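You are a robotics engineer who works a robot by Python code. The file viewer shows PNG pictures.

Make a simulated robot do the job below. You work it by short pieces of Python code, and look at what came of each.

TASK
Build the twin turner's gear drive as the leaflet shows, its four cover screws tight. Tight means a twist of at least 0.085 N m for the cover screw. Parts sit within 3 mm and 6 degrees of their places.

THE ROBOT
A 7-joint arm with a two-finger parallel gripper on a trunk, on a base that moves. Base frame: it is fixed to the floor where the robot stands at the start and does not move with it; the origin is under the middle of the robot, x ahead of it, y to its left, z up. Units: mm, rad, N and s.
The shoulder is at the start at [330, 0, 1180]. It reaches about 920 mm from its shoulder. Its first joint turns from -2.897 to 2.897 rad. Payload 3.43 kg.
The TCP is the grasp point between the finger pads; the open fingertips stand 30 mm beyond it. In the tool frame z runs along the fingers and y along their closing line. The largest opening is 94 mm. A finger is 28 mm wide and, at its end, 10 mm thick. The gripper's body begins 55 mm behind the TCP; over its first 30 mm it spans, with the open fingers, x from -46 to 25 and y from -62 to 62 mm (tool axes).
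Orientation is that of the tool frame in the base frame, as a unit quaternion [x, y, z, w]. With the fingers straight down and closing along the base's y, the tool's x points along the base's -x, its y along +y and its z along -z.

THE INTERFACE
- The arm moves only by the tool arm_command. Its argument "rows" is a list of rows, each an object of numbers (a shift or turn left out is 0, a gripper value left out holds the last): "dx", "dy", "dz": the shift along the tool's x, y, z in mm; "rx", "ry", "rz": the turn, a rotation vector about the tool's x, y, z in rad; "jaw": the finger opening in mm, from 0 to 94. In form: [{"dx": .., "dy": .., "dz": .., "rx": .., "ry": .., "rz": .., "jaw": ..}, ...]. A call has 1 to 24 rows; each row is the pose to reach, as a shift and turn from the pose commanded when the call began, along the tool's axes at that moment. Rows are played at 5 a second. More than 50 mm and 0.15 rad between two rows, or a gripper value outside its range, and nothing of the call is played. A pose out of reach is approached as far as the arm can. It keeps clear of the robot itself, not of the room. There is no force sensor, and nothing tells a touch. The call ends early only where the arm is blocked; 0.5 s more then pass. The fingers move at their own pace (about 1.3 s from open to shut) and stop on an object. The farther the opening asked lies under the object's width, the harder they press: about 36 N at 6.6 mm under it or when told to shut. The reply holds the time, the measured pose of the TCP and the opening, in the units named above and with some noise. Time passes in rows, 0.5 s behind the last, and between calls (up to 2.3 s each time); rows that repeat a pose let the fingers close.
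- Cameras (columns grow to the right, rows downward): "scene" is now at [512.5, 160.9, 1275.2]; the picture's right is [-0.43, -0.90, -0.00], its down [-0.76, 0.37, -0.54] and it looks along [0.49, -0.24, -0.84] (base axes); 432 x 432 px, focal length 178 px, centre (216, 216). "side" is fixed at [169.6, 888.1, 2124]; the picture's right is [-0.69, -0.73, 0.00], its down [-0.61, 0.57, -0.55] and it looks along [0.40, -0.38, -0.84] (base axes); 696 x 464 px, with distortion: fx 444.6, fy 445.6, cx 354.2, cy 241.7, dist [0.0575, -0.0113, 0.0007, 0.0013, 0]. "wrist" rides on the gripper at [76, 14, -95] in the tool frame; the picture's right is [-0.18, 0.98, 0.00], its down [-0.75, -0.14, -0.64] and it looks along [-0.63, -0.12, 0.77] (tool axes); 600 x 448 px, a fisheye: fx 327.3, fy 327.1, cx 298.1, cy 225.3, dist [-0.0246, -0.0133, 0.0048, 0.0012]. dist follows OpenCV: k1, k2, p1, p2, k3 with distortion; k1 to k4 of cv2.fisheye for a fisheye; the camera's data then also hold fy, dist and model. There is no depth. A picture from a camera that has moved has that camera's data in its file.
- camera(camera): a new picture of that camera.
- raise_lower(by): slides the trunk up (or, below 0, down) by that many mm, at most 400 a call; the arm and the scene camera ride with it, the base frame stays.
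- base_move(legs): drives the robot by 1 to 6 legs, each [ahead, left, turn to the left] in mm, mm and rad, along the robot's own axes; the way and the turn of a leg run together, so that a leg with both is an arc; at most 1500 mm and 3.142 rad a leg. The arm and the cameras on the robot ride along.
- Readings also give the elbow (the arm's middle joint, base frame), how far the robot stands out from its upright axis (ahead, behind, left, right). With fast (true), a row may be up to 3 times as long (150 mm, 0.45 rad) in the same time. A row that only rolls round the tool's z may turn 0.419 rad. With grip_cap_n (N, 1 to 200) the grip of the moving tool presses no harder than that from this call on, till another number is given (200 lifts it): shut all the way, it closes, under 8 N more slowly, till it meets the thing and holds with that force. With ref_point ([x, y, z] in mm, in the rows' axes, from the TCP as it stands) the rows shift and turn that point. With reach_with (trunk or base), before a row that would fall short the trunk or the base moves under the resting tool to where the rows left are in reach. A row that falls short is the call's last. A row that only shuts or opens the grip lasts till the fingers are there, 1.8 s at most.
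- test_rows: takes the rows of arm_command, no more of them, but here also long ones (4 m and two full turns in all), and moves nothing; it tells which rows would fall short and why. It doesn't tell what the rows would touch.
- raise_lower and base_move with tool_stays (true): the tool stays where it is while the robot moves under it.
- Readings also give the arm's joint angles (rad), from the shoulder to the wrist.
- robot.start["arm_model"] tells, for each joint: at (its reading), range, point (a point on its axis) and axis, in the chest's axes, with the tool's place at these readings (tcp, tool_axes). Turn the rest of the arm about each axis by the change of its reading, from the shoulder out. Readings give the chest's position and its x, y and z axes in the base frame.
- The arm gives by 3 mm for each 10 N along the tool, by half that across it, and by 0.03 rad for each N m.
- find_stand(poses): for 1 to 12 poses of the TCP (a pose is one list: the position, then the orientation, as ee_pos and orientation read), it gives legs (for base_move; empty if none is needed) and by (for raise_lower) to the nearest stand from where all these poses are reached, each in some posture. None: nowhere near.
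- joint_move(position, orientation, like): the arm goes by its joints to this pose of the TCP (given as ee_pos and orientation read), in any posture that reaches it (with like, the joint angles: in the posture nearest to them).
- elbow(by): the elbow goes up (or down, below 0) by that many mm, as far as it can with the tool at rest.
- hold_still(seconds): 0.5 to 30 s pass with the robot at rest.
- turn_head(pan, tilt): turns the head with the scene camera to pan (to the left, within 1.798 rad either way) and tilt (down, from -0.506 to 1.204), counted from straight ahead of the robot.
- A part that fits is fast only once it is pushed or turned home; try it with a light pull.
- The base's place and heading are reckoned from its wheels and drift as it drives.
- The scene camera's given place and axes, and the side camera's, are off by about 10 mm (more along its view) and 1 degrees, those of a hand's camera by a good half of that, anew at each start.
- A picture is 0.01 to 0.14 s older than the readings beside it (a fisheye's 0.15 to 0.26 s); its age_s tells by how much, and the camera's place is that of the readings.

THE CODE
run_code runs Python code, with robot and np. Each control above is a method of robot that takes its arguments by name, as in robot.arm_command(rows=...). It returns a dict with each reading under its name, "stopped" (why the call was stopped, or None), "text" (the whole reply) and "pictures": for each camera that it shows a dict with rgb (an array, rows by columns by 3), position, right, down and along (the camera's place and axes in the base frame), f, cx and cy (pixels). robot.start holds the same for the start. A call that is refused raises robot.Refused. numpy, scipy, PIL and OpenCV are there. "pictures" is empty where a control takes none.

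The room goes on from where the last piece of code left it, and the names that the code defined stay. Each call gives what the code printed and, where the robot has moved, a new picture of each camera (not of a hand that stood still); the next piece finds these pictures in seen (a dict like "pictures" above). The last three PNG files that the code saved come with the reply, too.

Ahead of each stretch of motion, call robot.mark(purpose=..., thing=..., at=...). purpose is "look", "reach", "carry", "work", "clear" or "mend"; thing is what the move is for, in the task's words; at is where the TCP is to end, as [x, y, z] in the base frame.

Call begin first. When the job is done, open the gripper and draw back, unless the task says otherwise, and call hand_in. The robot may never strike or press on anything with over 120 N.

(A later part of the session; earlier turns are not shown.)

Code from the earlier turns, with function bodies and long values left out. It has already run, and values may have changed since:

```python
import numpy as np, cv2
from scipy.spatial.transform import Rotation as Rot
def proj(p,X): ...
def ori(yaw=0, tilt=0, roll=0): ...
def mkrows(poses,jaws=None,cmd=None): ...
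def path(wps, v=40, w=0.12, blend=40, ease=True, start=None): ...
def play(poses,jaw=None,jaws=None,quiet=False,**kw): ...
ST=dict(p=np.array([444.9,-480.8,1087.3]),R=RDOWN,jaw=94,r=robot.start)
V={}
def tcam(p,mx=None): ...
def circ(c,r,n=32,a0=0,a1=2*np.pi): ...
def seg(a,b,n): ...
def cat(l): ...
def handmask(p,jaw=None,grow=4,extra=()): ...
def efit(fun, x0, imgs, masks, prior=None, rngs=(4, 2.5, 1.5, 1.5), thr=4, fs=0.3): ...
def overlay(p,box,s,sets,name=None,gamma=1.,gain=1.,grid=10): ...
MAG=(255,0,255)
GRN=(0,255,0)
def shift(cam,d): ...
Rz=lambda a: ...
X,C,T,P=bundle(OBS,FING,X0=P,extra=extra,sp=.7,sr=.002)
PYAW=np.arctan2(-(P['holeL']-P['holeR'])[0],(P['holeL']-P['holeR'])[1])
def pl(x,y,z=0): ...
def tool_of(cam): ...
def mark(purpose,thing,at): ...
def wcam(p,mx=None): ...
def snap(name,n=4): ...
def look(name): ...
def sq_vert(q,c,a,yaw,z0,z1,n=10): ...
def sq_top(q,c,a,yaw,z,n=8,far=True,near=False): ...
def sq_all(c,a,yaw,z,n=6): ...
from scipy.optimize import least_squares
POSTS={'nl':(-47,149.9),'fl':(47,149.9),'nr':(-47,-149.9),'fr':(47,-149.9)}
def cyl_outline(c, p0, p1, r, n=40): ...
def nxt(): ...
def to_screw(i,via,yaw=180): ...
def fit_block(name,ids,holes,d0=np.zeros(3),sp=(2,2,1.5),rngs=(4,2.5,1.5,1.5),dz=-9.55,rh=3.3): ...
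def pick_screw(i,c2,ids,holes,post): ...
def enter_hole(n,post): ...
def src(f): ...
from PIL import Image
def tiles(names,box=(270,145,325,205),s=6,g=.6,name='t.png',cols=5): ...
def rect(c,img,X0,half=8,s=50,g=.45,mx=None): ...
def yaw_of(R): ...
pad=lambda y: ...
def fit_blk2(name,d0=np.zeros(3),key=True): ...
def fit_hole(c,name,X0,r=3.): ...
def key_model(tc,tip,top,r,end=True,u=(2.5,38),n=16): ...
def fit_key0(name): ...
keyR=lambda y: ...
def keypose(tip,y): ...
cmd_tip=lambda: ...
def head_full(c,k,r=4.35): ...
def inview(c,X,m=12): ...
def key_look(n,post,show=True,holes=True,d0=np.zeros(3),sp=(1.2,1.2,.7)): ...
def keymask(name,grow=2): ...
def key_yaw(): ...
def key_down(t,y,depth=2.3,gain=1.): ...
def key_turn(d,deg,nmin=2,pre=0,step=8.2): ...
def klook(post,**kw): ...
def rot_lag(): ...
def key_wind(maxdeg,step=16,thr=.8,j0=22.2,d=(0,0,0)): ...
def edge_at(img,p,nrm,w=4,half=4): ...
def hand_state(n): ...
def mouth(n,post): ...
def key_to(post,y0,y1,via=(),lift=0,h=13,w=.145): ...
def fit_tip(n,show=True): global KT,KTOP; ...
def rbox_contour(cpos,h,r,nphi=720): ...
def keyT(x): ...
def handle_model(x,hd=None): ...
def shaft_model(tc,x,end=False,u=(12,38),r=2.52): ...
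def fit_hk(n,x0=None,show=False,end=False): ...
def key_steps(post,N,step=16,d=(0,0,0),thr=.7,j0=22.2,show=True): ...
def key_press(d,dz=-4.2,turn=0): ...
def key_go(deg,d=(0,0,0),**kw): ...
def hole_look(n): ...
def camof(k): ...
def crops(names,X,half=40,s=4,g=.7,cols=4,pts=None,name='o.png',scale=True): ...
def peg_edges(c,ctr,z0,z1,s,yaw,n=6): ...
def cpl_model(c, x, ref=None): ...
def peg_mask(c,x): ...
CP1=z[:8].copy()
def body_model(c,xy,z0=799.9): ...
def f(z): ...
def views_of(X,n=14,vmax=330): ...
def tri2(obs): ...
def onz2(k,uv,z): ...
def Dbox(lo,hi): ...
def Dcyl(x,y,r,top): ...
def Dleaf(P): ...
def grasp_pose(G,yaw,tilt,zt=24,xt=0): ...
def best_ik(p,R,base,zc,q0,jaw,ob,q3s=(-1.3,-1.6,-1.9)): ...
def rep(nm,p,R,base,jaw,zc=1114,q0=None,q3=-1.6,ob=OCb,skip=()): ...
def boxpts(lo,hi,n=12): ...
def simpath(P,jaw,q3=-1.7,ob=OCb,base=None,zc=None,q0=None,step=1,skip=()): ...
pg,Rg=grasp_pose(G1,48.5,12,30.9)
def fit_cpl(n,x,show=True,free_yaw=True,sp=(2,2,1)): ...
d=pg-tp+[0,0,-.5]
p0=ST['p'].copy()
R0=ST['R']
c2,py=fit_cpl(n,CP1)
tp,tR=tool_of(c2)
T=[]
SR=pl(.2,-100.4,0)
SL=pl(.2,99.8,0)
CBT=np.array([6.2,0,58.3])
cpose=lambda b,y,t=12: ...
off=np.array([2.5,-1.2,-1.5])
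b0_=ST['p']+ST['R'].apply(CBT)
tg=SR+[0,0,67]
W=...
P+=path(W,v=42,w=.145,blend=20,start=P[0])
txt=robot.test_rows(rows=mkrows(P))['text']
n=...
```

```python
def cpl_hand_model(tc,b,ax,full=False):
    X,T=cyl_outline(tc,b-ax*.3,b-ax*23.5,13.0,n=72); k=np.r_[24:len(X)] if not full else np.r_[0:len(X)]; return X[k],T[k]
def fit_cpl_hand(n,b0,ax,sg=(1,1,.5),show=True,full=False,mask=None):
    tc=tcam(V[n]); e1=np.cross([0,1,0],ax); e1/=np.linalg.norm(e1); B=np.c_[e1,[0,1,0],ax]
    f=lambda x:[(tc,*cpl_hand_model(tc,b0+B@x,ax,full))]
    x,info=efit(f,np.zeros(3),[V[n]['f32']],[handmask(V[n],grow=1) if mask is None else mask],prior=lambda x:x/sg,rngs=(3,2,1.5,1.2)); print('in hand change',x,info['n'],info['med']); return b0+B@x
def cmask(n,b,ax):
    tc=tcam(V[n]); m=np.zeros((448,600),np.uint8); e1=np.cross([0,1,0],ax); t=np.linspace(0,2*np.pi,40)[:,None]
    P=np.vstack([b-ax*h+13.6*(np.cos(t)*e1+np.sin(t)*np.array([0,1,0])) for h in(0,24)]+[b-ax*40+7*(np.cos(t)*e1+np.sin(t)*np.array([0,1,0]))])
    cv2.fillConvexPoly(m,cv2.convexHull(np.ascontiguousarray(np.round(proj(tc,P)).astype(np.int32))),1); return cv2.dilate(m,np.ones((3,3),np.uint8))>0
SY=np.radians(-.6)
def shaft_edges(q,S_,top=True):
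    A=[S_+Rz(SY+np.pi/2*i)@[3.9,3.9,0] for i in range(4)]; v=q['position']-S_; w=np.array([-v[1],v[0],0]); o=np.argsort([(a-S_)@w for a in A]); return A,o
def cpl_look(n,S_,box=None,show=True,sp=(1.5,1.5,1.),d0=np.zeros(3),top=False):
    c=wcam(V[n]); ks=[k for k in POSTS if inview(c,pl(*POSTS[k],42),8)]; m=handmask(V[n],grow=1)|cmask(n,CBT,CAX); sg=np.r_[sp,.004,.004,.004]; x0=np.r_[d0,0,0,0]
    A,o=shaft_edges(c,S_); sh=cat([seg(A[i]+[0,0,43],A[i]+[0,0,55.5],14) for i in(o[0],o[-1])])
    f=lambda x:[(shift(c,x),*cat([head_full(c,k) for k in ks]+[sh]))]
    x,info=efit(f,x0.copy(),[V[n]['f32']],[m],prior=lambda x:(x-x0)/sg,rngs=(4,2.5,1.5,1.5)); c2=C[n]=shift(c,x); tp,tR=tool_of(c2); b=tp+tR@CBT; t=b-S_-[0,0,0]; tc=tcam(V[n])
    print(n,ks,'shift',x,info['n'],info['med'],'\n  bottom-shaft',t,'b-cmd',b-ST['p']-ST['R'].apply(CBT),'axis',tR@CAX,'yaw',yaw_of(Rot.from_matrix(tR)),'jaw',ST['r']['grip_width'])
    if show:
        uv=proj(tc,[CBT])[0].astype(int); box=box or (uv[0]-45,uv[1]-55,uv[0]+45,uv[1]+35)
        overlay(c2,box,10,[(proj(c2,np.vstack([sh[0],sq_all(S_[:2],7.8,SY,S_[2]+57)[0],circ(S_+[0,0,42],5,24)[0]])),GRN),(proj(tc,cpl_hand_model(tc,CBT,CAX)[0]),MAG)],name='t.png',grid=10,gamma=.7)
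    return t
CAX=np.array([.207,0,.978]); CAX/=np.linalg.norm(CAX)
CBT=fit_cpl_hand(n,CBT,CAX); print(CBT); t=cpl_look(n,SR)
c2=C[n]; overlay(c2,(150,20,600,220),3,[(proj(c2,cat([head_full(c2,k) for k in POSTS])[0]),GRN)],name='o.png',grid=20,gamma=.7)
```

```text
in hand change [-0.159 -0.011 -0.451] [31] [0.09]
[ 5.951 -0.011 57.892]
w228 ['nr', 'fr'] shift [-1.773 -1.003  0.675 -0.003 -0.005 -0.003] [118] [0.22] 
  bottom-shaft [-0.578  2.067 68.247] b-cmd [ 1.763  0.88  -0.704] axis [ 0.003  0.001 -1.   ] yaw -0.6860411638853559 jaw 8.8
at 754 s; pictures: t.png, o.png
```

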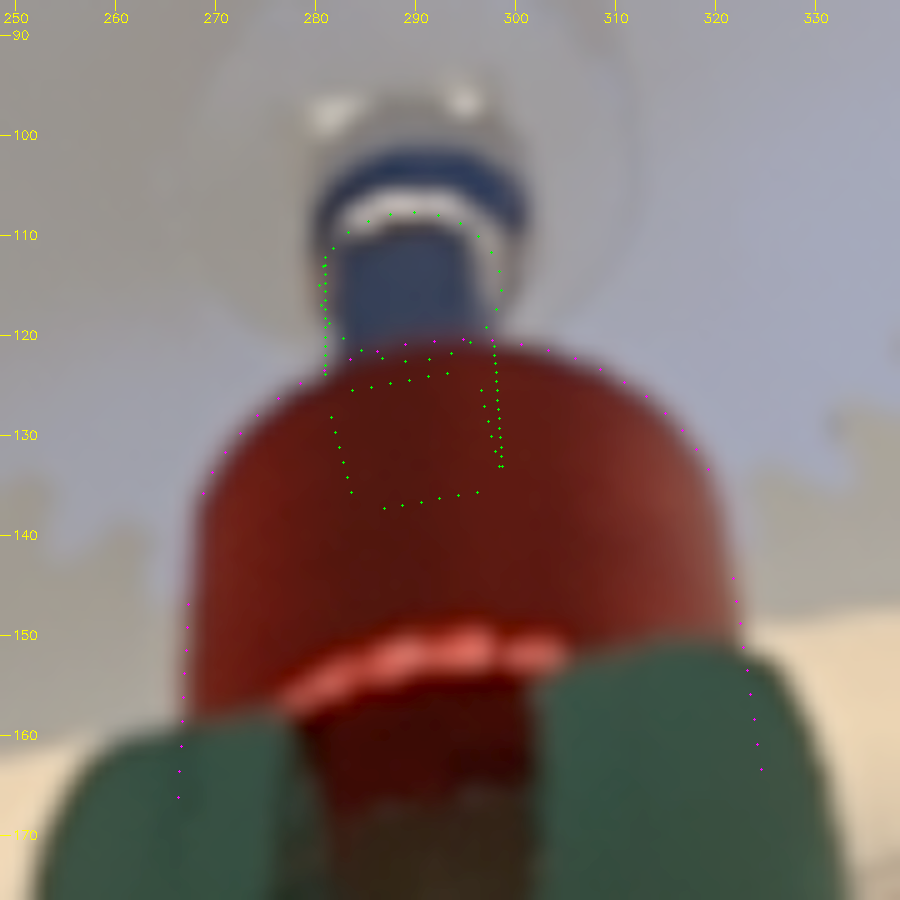

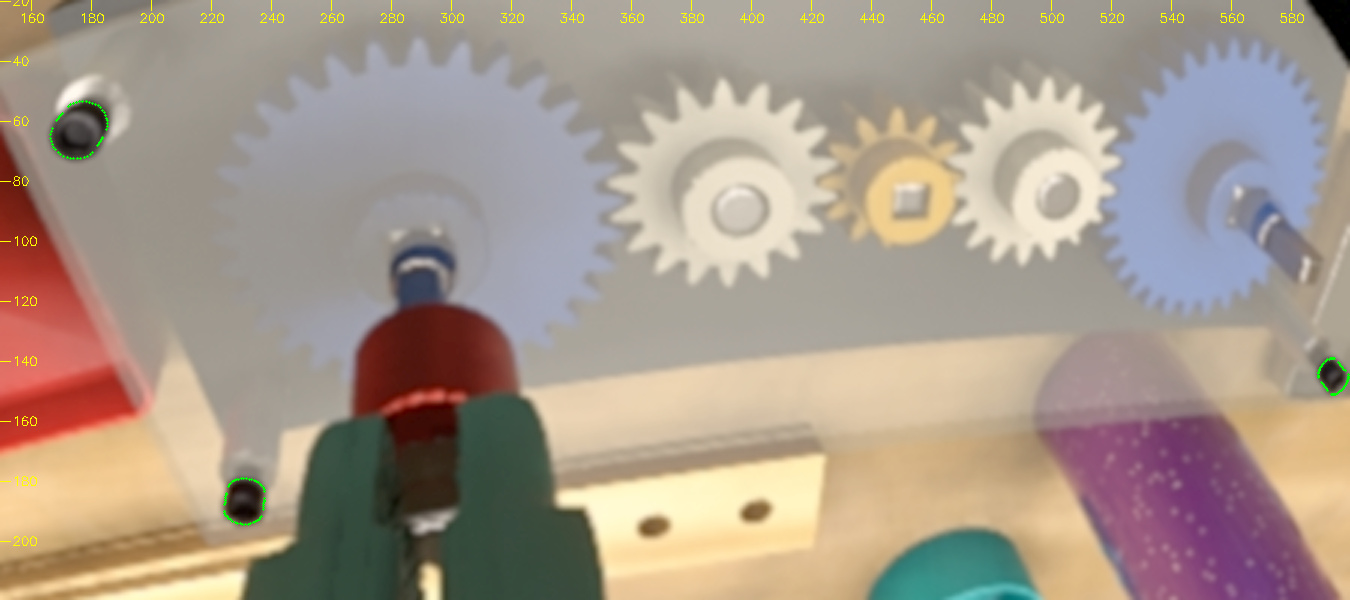

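```python
SR=SR+[0,.45,0]
d=np.array([.55,-1.6,-15.2]); p0=ST['p'].copy(); R0=ST['R']
play([(p0+[d[0],d[1],d[2]*s],R0) for s in(.3,.6,.82,1)],jaw=0); n=nxt(); look(n); snap(n,6); t=cpl_look(n,SR)
```

```text
t 754.9 ee [731.15  -86.797 970.6  ] ee-cmd [ 1.549  1.676 -2.719] rot [0.005, 0.003, 0.001] jaw 8.8 q [0.66, 1.79, -1.53, 2.02, -1.56, 1.5, -1.57] 
 t 755.4 ee [731.155 -86.697 970.6  ] ee-cmd [ 1.555  1.776 -2.719] rot [0.005, 0.003, 0.003] jaw 8.8 q [0.66, 1.79, -1.53, 2.02, -1.56, 1.5, -1.57] 
w229 ['nr', 'fr'] shift [-0.889 -1.608  0.207 -0.003 -0.008  0.003] [89] [0.2] 
  bottom-shaft [ 0.088 -1.049 52.359] b-cmd [ 1.879 -0.186 -1.392] axis [ 0.005  0.002 -1.   ] yaw -0.39694679153741536 jaw 8.8
at 755 s; pictures: scene, wrist, side, t.png
```

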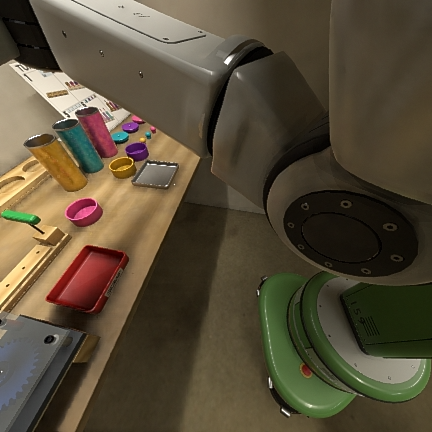

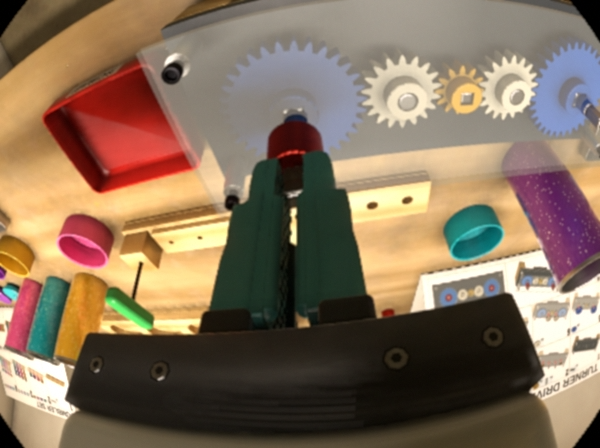

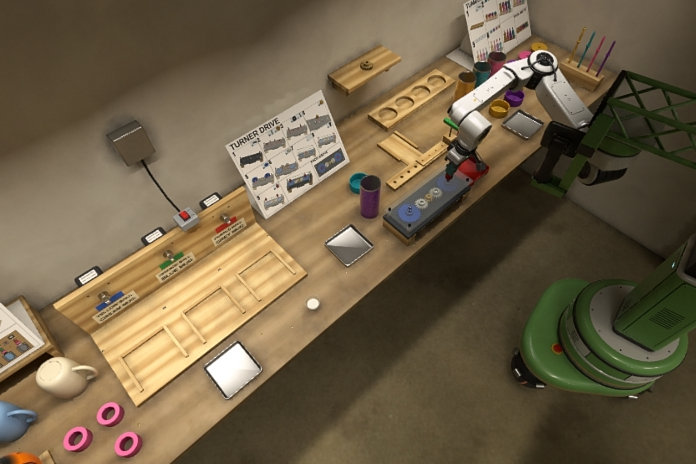

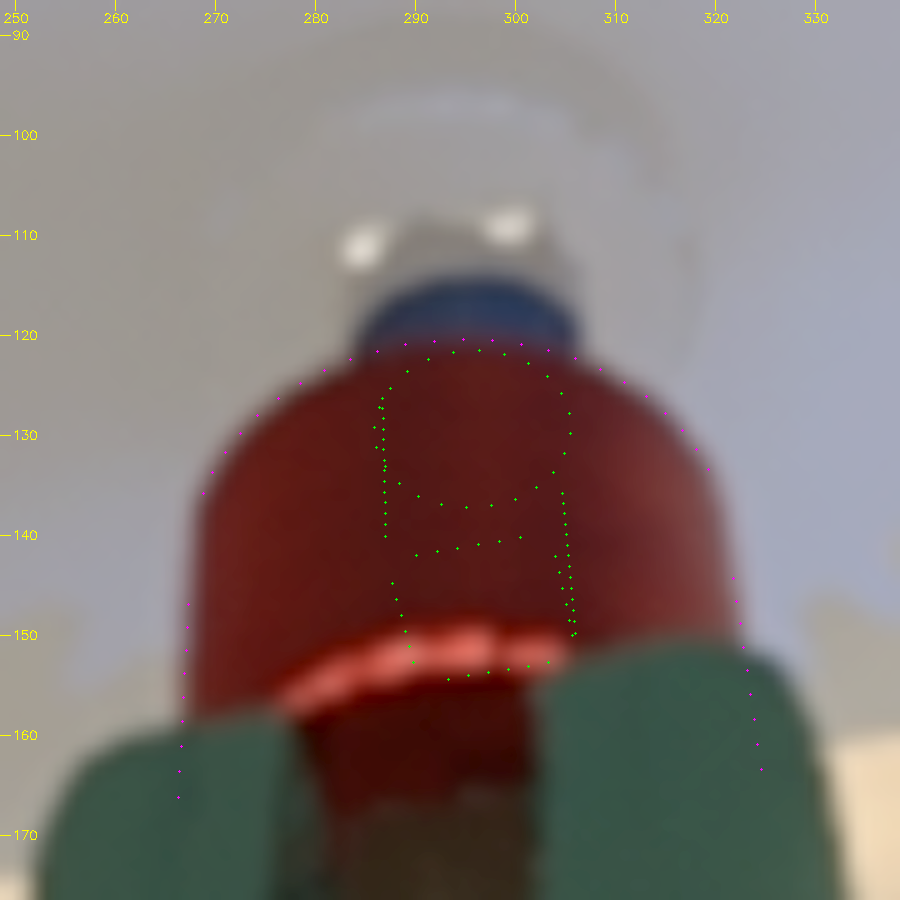

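```python
mark('work','coupler',ST['p']+[2,0,-12])
d=np.array([0,.6,-16.]); p0=ST['p'].copy(); R0=ST['R']
play([(p0+[d[0],d[1],d[2]*s],R0) for s in(.25,.5,.72,.88,1)],jaw=0); n=nxt(); look(n); snap(n,6); print(fit_cpl_hand(n,CBT,CAX)); t=cpl_look(n,SR,sp=(1.5,1.5,1.5))
```

```text
t 756.6 ee [733.219 -87.413 963.8  ] ee-cmd [3.618 0.46  6.481] rot [0.009, 0.001, 0.002] jaw 8.8 q [0.66, 1.78, -1.55, 2.02, -1.58, 1.49, -1.57] 
 t 757.1 ee [733.219 -87.413 963.8  ] ee-cmd [3.618 0.46  6.481] rot [0.009, 0.001, 0.002] jaw 8.8 q [0.66, 1.78, -1.55, 2.02, -1.58, 1.49, -1.56] 
in hand change [ 0.469  0.059 -0.299] [31] [0.1]
[ 6.348  0.048 57.502]
w230 ['nr', 'fr'] shift [-2.074 -1.393 -0.839 -0.002 -0.008  0.001] [75] [0.18] 
  bottom-shaft [-0.374 -0.586 44.027] b-cmd [ 1.418 -0.323  6.276] axis [ 0.009  0.005 -1.   ] yaw -0.3969527486773648 jaw 8.8
at 757 s; pictures: scene, wrist, side, t.png
```

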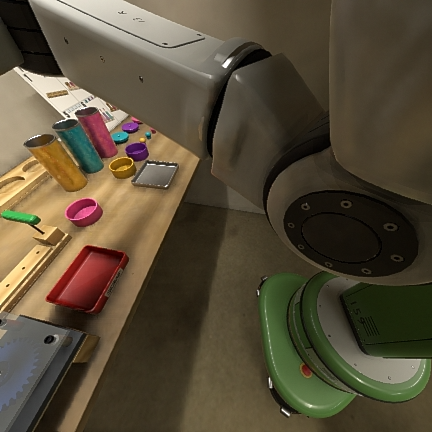

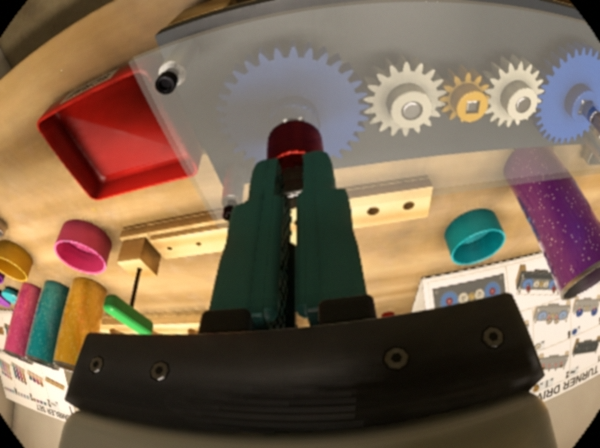

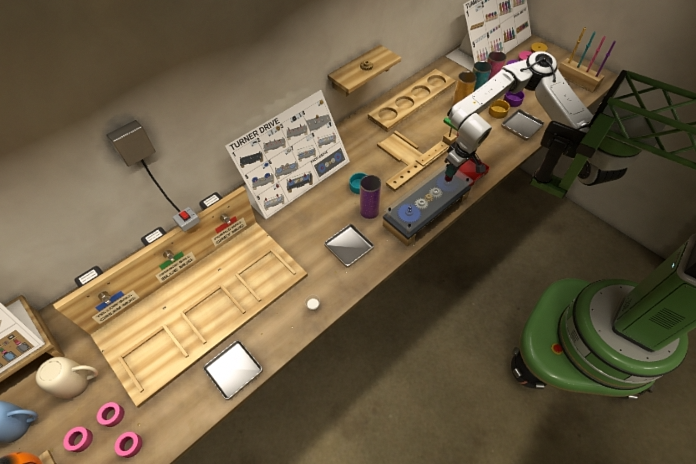

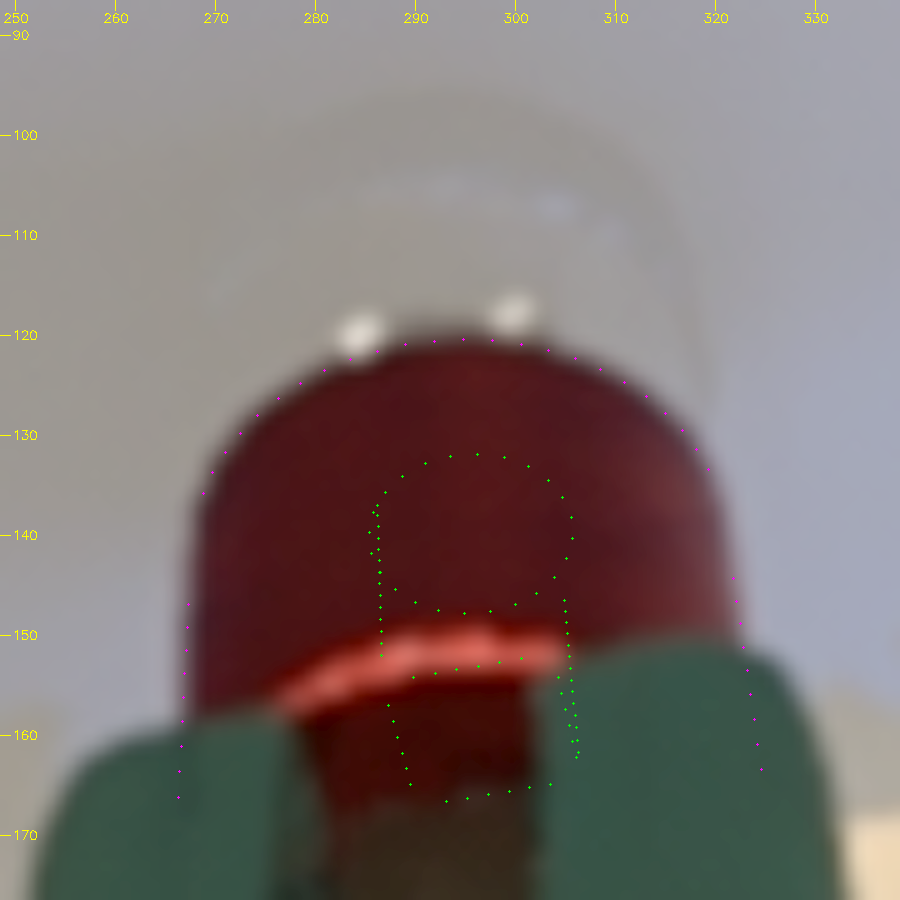

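```python
La=np.array([1122,0,800.]); Lu=np.array([145,0,263.]); Lu/=np.linalg.norm(Lu)
def leaf_rect(k,y0=475,y1=40,s0=0,s1=305,sc=3):
    c=camof(k); gy,gs=np.meshgrid(np.arange(y0,y1,-1/sc),np.arange(s1,s0,-1/sc)); X=La+gs.ravel()[:,None]*Lu+gy.ravel()[:,None]*[0,1,0]
    uv=proj(c,X).reshape(*gy.shape,2).astype(np.float32); return np.clip(cv2.remap(V[k]['f32'].astype(np.float32),uv[...,0],uv[...,1],cv2.INTER_CUBIC),0,255).astype(np.uint8)
L=views_of(La+60*Lu+[0,400,0]); print(L[:10])
Image.fromarray(leaf_rect(L[0][1])).save('o.png'); Image.fromarray(leaf_rect('w114')).save('t.png')
```

```text
[(343, 'w50', [560.0, 243.0], [872.0, 294.0, 1022.0]), (411, 'w2', [414.0, 55.0], [889.0, 277.0, 1144.0]), (600, 'w10', [554.0, 361.0], [674.0, 64.0, 992.0]), (600, 'w11', [554.0, 362.0], [674.0, 64.0, 992.0]), (600, 'w12', [554.0, 360.0], [673.0, 64.0, 992.0]), (600, 'w53', [557.0, 367.0], [671.0, 65.0, 985.0]), (602, 'w9', [553.0, 357.0], [673.0, 65.0, 1000.0]), (603, 'w88', [558.0, 353.0], [670.0, 67.0, 999.0]), (604, 'w7b', [551.0, 355.0], [673.0, 65.0, 1006.0]), (604, 'w8', [551.0, 355.0], [673.0, 65.0, 1007.0])]
at 757 s; pictures: o.png, t.png
```

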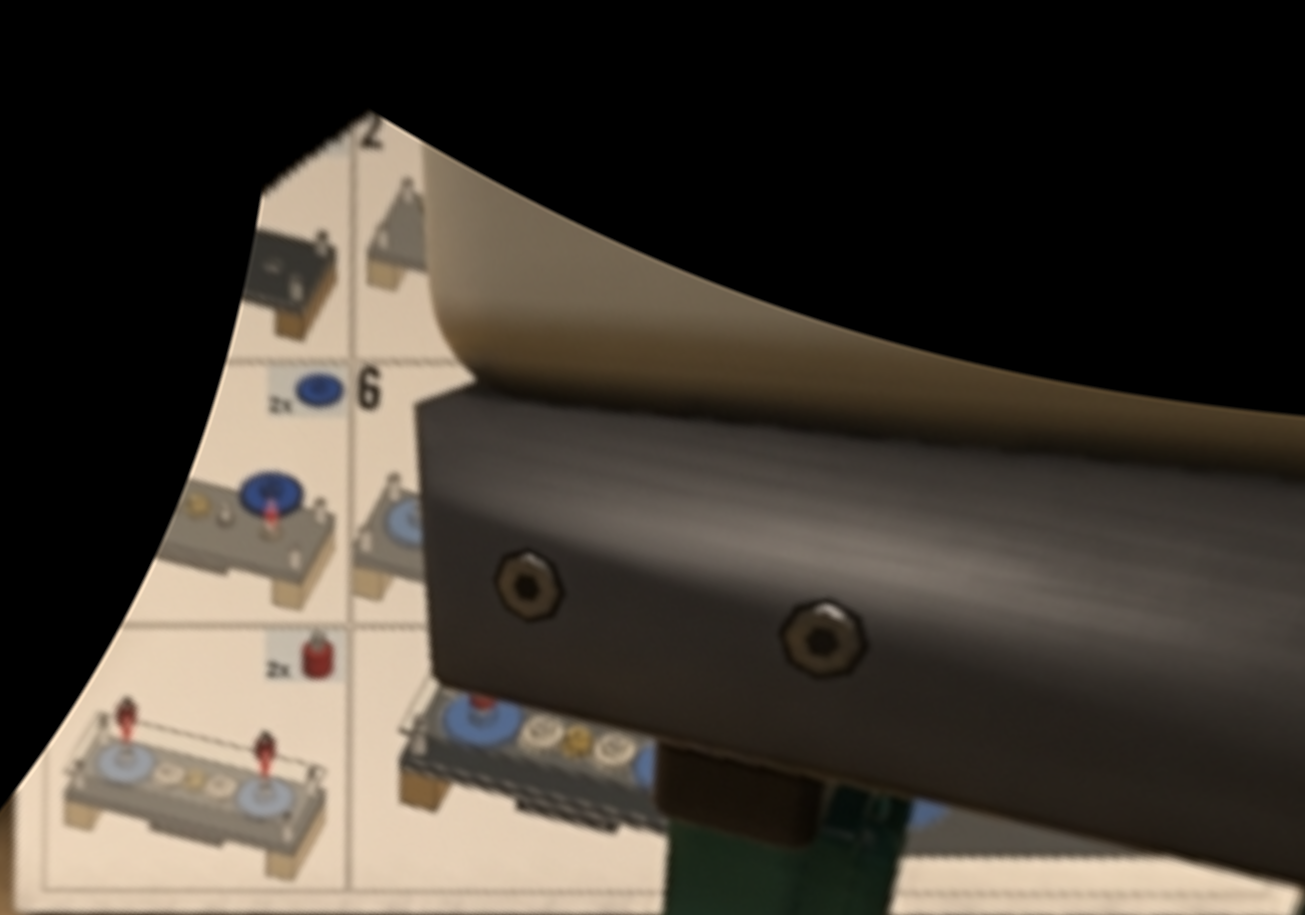

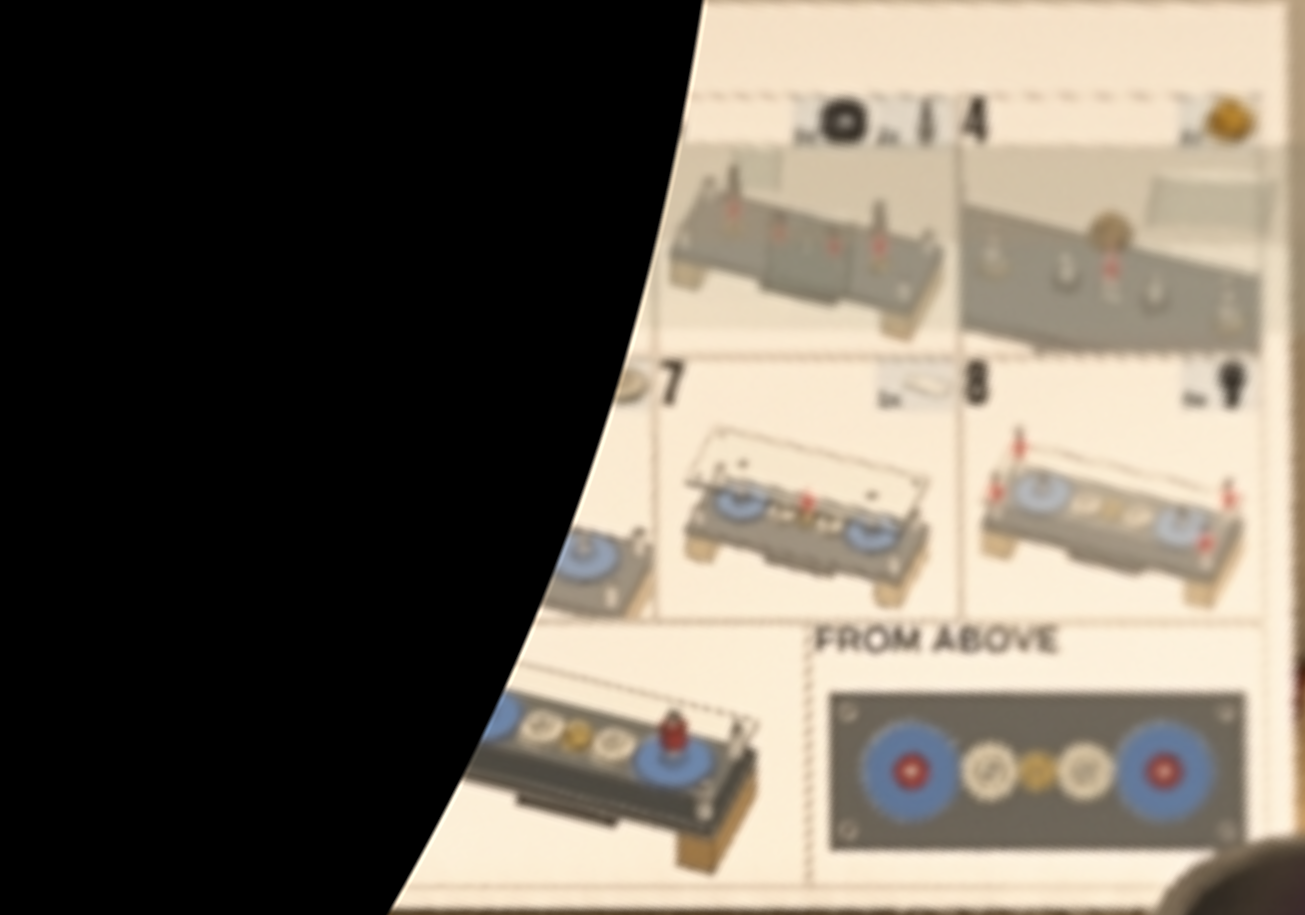

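```python
p0=ST['p'].copy(); R0=ST['R']
play([(p0+[0,.2,-3.5*s],R0) for s in(.5,1)],jaw=0); n=nxt(); look(n); snap(n,6); print(fit_cpl_hand(n,CBT,CAX)); t=cpl_look(n,SR,sp=(1.5,1.5,1.5))
```

```text
t 757.7 ee [733.23  -87.214 963.4  ] ee-cmd [3.629 0.46  9.581] rot [0.009, -0.005, 0.002] jaw 8.8 q [0.66, 1.78, -1.55, 2.03, -1.59, 1.49, -1.56] 
 t 758.2 ee [733.23  -87.214 963.4  ] ee-cmd [3.629 0.46  9.581] rot [0.007, -0.007, 0.002] jaw 8.8 q [0.66, 1.78, -1.55, 2.03, -1.59, 1.49, -1.56] 
in hand change [ 0.564 -0.068 -0.394] [31] [0.12]
[ 6.422 -0.079 57.39 ]
w231 ['nr', 'fr'] shift [-2.309 -1.233 -0.497 -0.002 -0.008  0.001] [77] [0.25] 
  bottom-shaft [-0.011 -0.357 43.745] b-cmd [ 1.78  -0.294  9.494] axis [ 0.014  0.006 -1.   ] yaw -0.3860462761913132 jaw 8.8
at 758 s; pictures: scene, wrist, side, t.png
```

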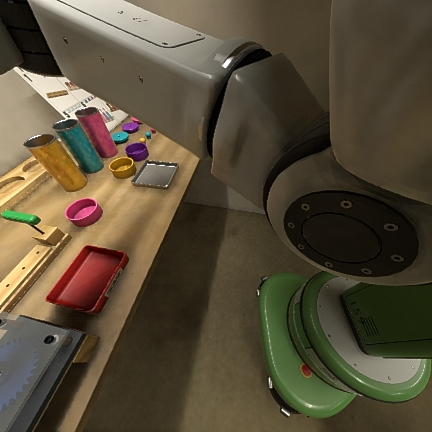

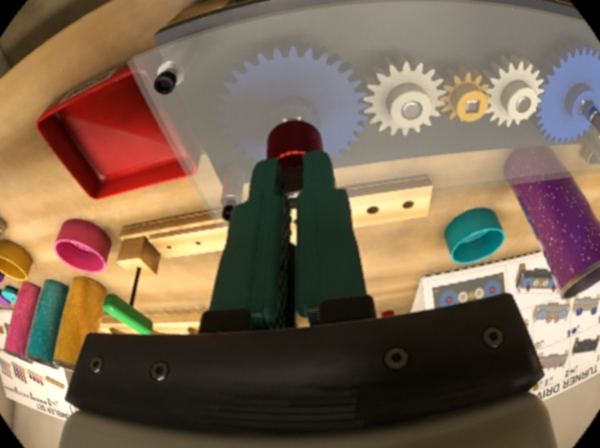

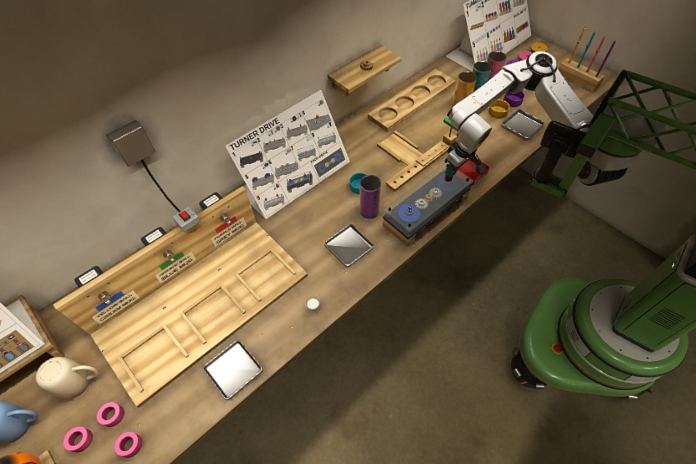

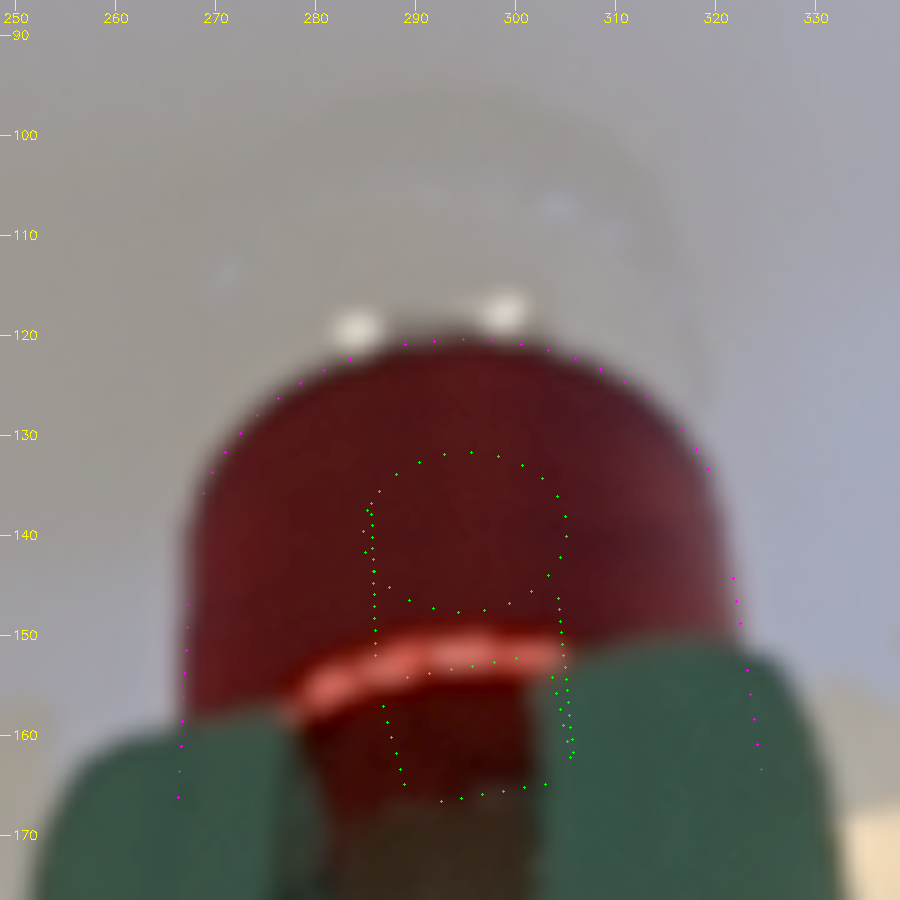

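```python
p0=ST['p'].copy(); R0=ST['R']
play([(p0+[0,0,14.2*s],R0) for s in(.45,.8,1)],jaw=0); n=nxt(); look(n); snap(n,6); print(fit_cpl_hand(n,CBT,CAX)); t=cpl_look(n,SR,sp=(1.5,1.5,1.5))
```

```text
t 759.1 ee [732.686 -87.985 964.3  ] ee-cmd [ 3.086 -0.311 -3.719] rot [0.009, 0.005, 0.006] jaw 8.8 q [0.67, 1.78, -1.54, 2.02, -1.57, 1.49, -1.57] 
 t 759.6 ee [732.686 -87.985 964.3  ] ee-cmd [ 3.086 -0.311 -3.719] rot [0.009, 0.005, 0.006] jaw 8.8 q [0.67, 1.78, -1.54, 2.02, -1.57, 1.49, -1.57] 
in hand change [ 0.579  0.116 -0.402] [31] [0.11]
[ 6.434  0.105 57.379]
w232 ['nr', 'fr'] shift [-2.211 -1.323 -0.172 -0.002 -0.008  0.002] [76] [0.25] 
  bottom-shaft [ 0.264 -1.011 45.468] b-cmd [ 2.056 -0.948 -2.983] axis [ 0.004  0.007 -1.   ] yaw -0.24860580353610212 jaw 8.8
at 760 s; pictures: scene, wrist, side, t.png
```

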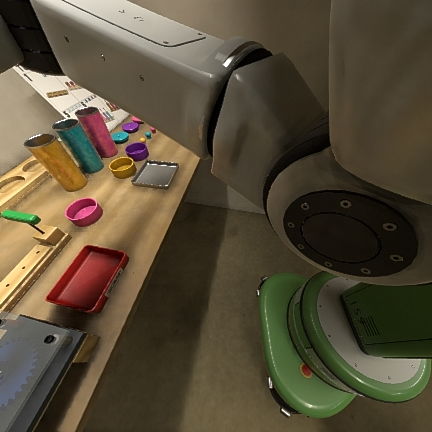

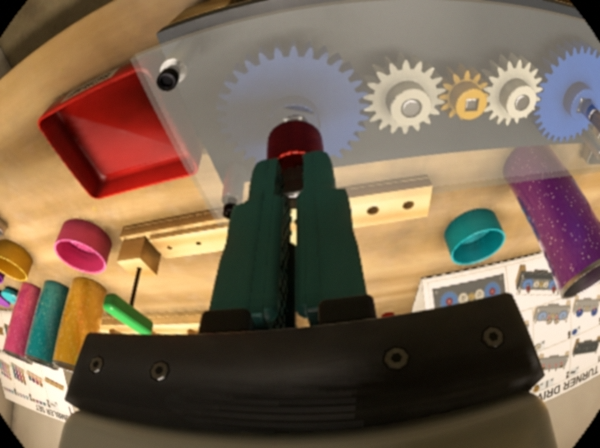

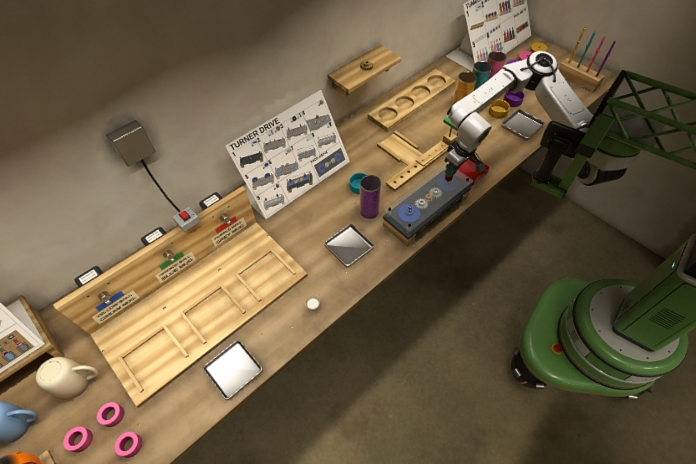

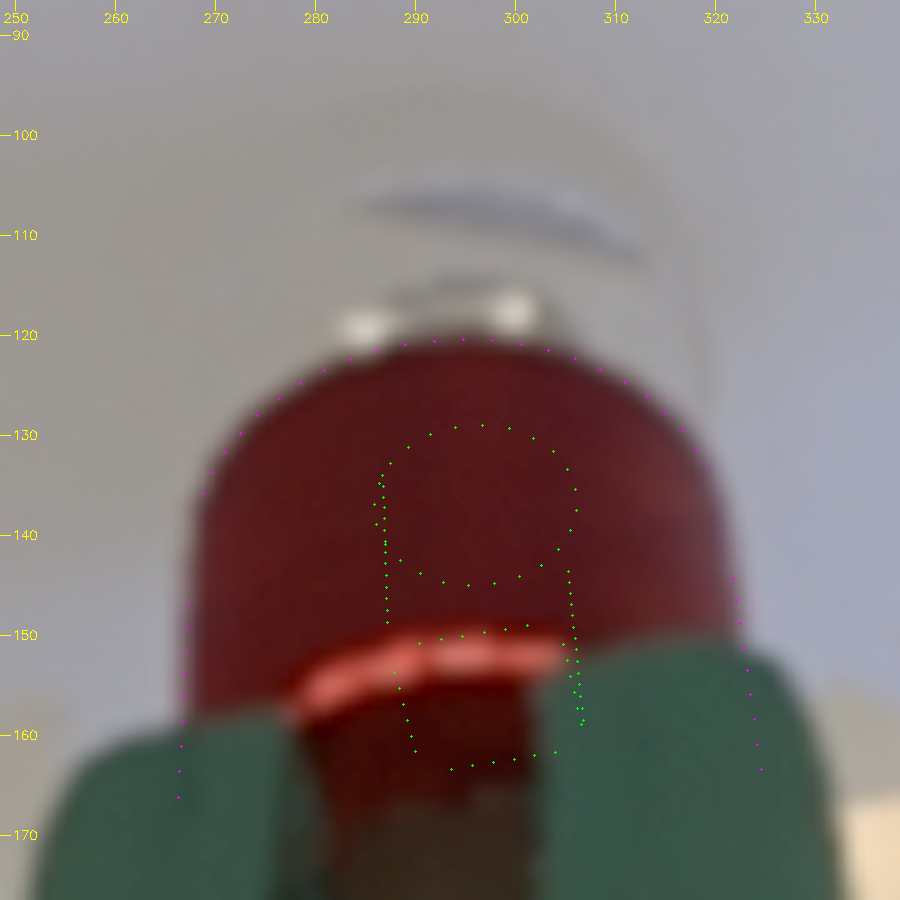

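```python
def spot(k,uv,r=3):
    im=V[k]['f32'].mean(2); u,v=np.round(uv).astype(int); s=im[v-r:v+r+1,u-r:u+r+1]; w=np.clip(s-(s.max()+np.median(s))/2,0,None); gy,gx=np.mgrid[v-r:v+r+1,u-r:u+r+1]; return np.array([(w*gx).sum(),(w*gy).sum()])/w.sum()
SP={'w228':[(281.5,98),(295,96.5)],'w229':[(284.7,111),(299.3,109)],'w230':[(284.5,120),(299.7,118)],'w231':[(284.3,119.5),(299,117.7)],'w232':[(285,119.3),(299.7,117.7)]}
for k,L in SP.items():
    uv=[spot(k,u) for u in L]; c=C[k]
    # height at which the two spots lie 3.7 mm in front of the shaft's axis
    out=[]
    for q in uv:
        s=least_squares(lambda x:proj(c,[SR+Rz(PYAW)@[-3.7,x[0],x[1]]])[0]-q,[0,25.]); out.append(s.x)
    print(k,np.round(uv,2).tolist(),np.round(out,2).tolist())
tiles(['w229','w230','w231','w232'],box=(150,30,480,220),s=2,g=.8,name='o.png',cols=2)
```

```text
w228 [[281.78, 97.73], [294.98, 96.61]] [[-4.02, 26.9], [3.72, 28.45]]
w229 [[284.72, 111.32], [299.41, 109.14]] [[-4.87, 28.29], [3.12, 28.66]]
w230 [[284.38, 119.9], [299.9, 117.62]] [[-4.69, 27.8], [3.46, 28.18]]
w231 [[284.13, 119.5], [299.02, 117.62]] [[-4.48, 27.75], [3.31, 28.41]]
w232 [[284.98, 119.41], [299.95, 117.58]] [[-4.66, 29.77], [3.15, 30.49]]
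at 760 s; pictures: o.png
```

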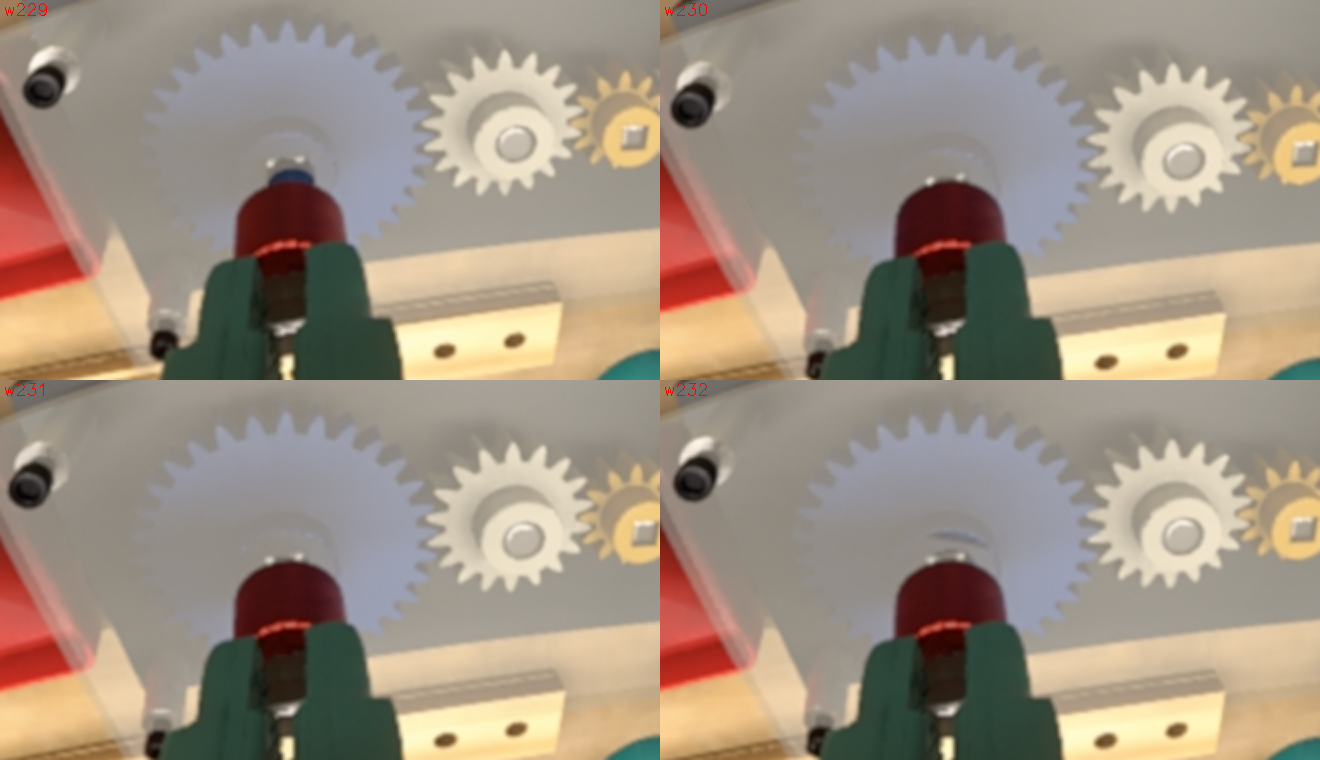

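```python
p0=ST['p'].copy(); R0=ST['R']
play([(p0+[0,0,z],R0) for z in(-4,-7.5,-9.5,-9.5,-5.5)],jaw=0); n=nxt(); look(n); snap(n,6); print(fit_cpl_hand(n,CBT,CAX)); t=cpl_look(n,SR,sp=(1.5,1.5,1.5))
c=C[n]; print([np.round(least_squares(lambda x:proj(c,[SR+Rz(PYAW)@[-3.7,x[0],x[1]]])[0]-spot(n,u),[0,25.]).x,2) for u in SP['w231']])
tiles(['w229','w231','w232',n],box=(150,30,480,220),s=2,g=.8,name='o.png',cols=2)
```

```text
t 760.8 ee [731.715 -87.43  962.7  ] ee-cmd [2.115 0.244 0.181] rot [0.007, 0.001, 0.002] jaw 8.8 q [0.66, 1.78, -1.55, 2.03, -1.58, 1.49, -1.57] 
 t 761.3 ee [731.915 -87.441 962.7  ] ee-cmd [2.315 0.233 0.181] rot [0.007, 0.001, 0.002] jaw 8.8 q [0.66, 1.78, -1.55, 2.03, -1.58, 1.49, -1.57] 
in hand change [ 0.542  0.124 -0.372] [31] [0.12]
[ 6.404  0.113 57.416]
w233 ['nr', 'fr'] shift [-1.667 -1.195 -0.458 -0.002 -0.008  0.004] [75] [0.21] 
  bottom-shaft [ 0.032 -0.938 43.814] b-cmd [ 1.823 -0.875  0.863] axis [ 0.009  0.009 -1.   ] yaw -0.3459957972791389 jaw 8.8
[array([-4.67, 27.92]), array([ 3.32, 28.56])]
at 761 s; pictures: scene, wrist, side, t.png, o.png
```

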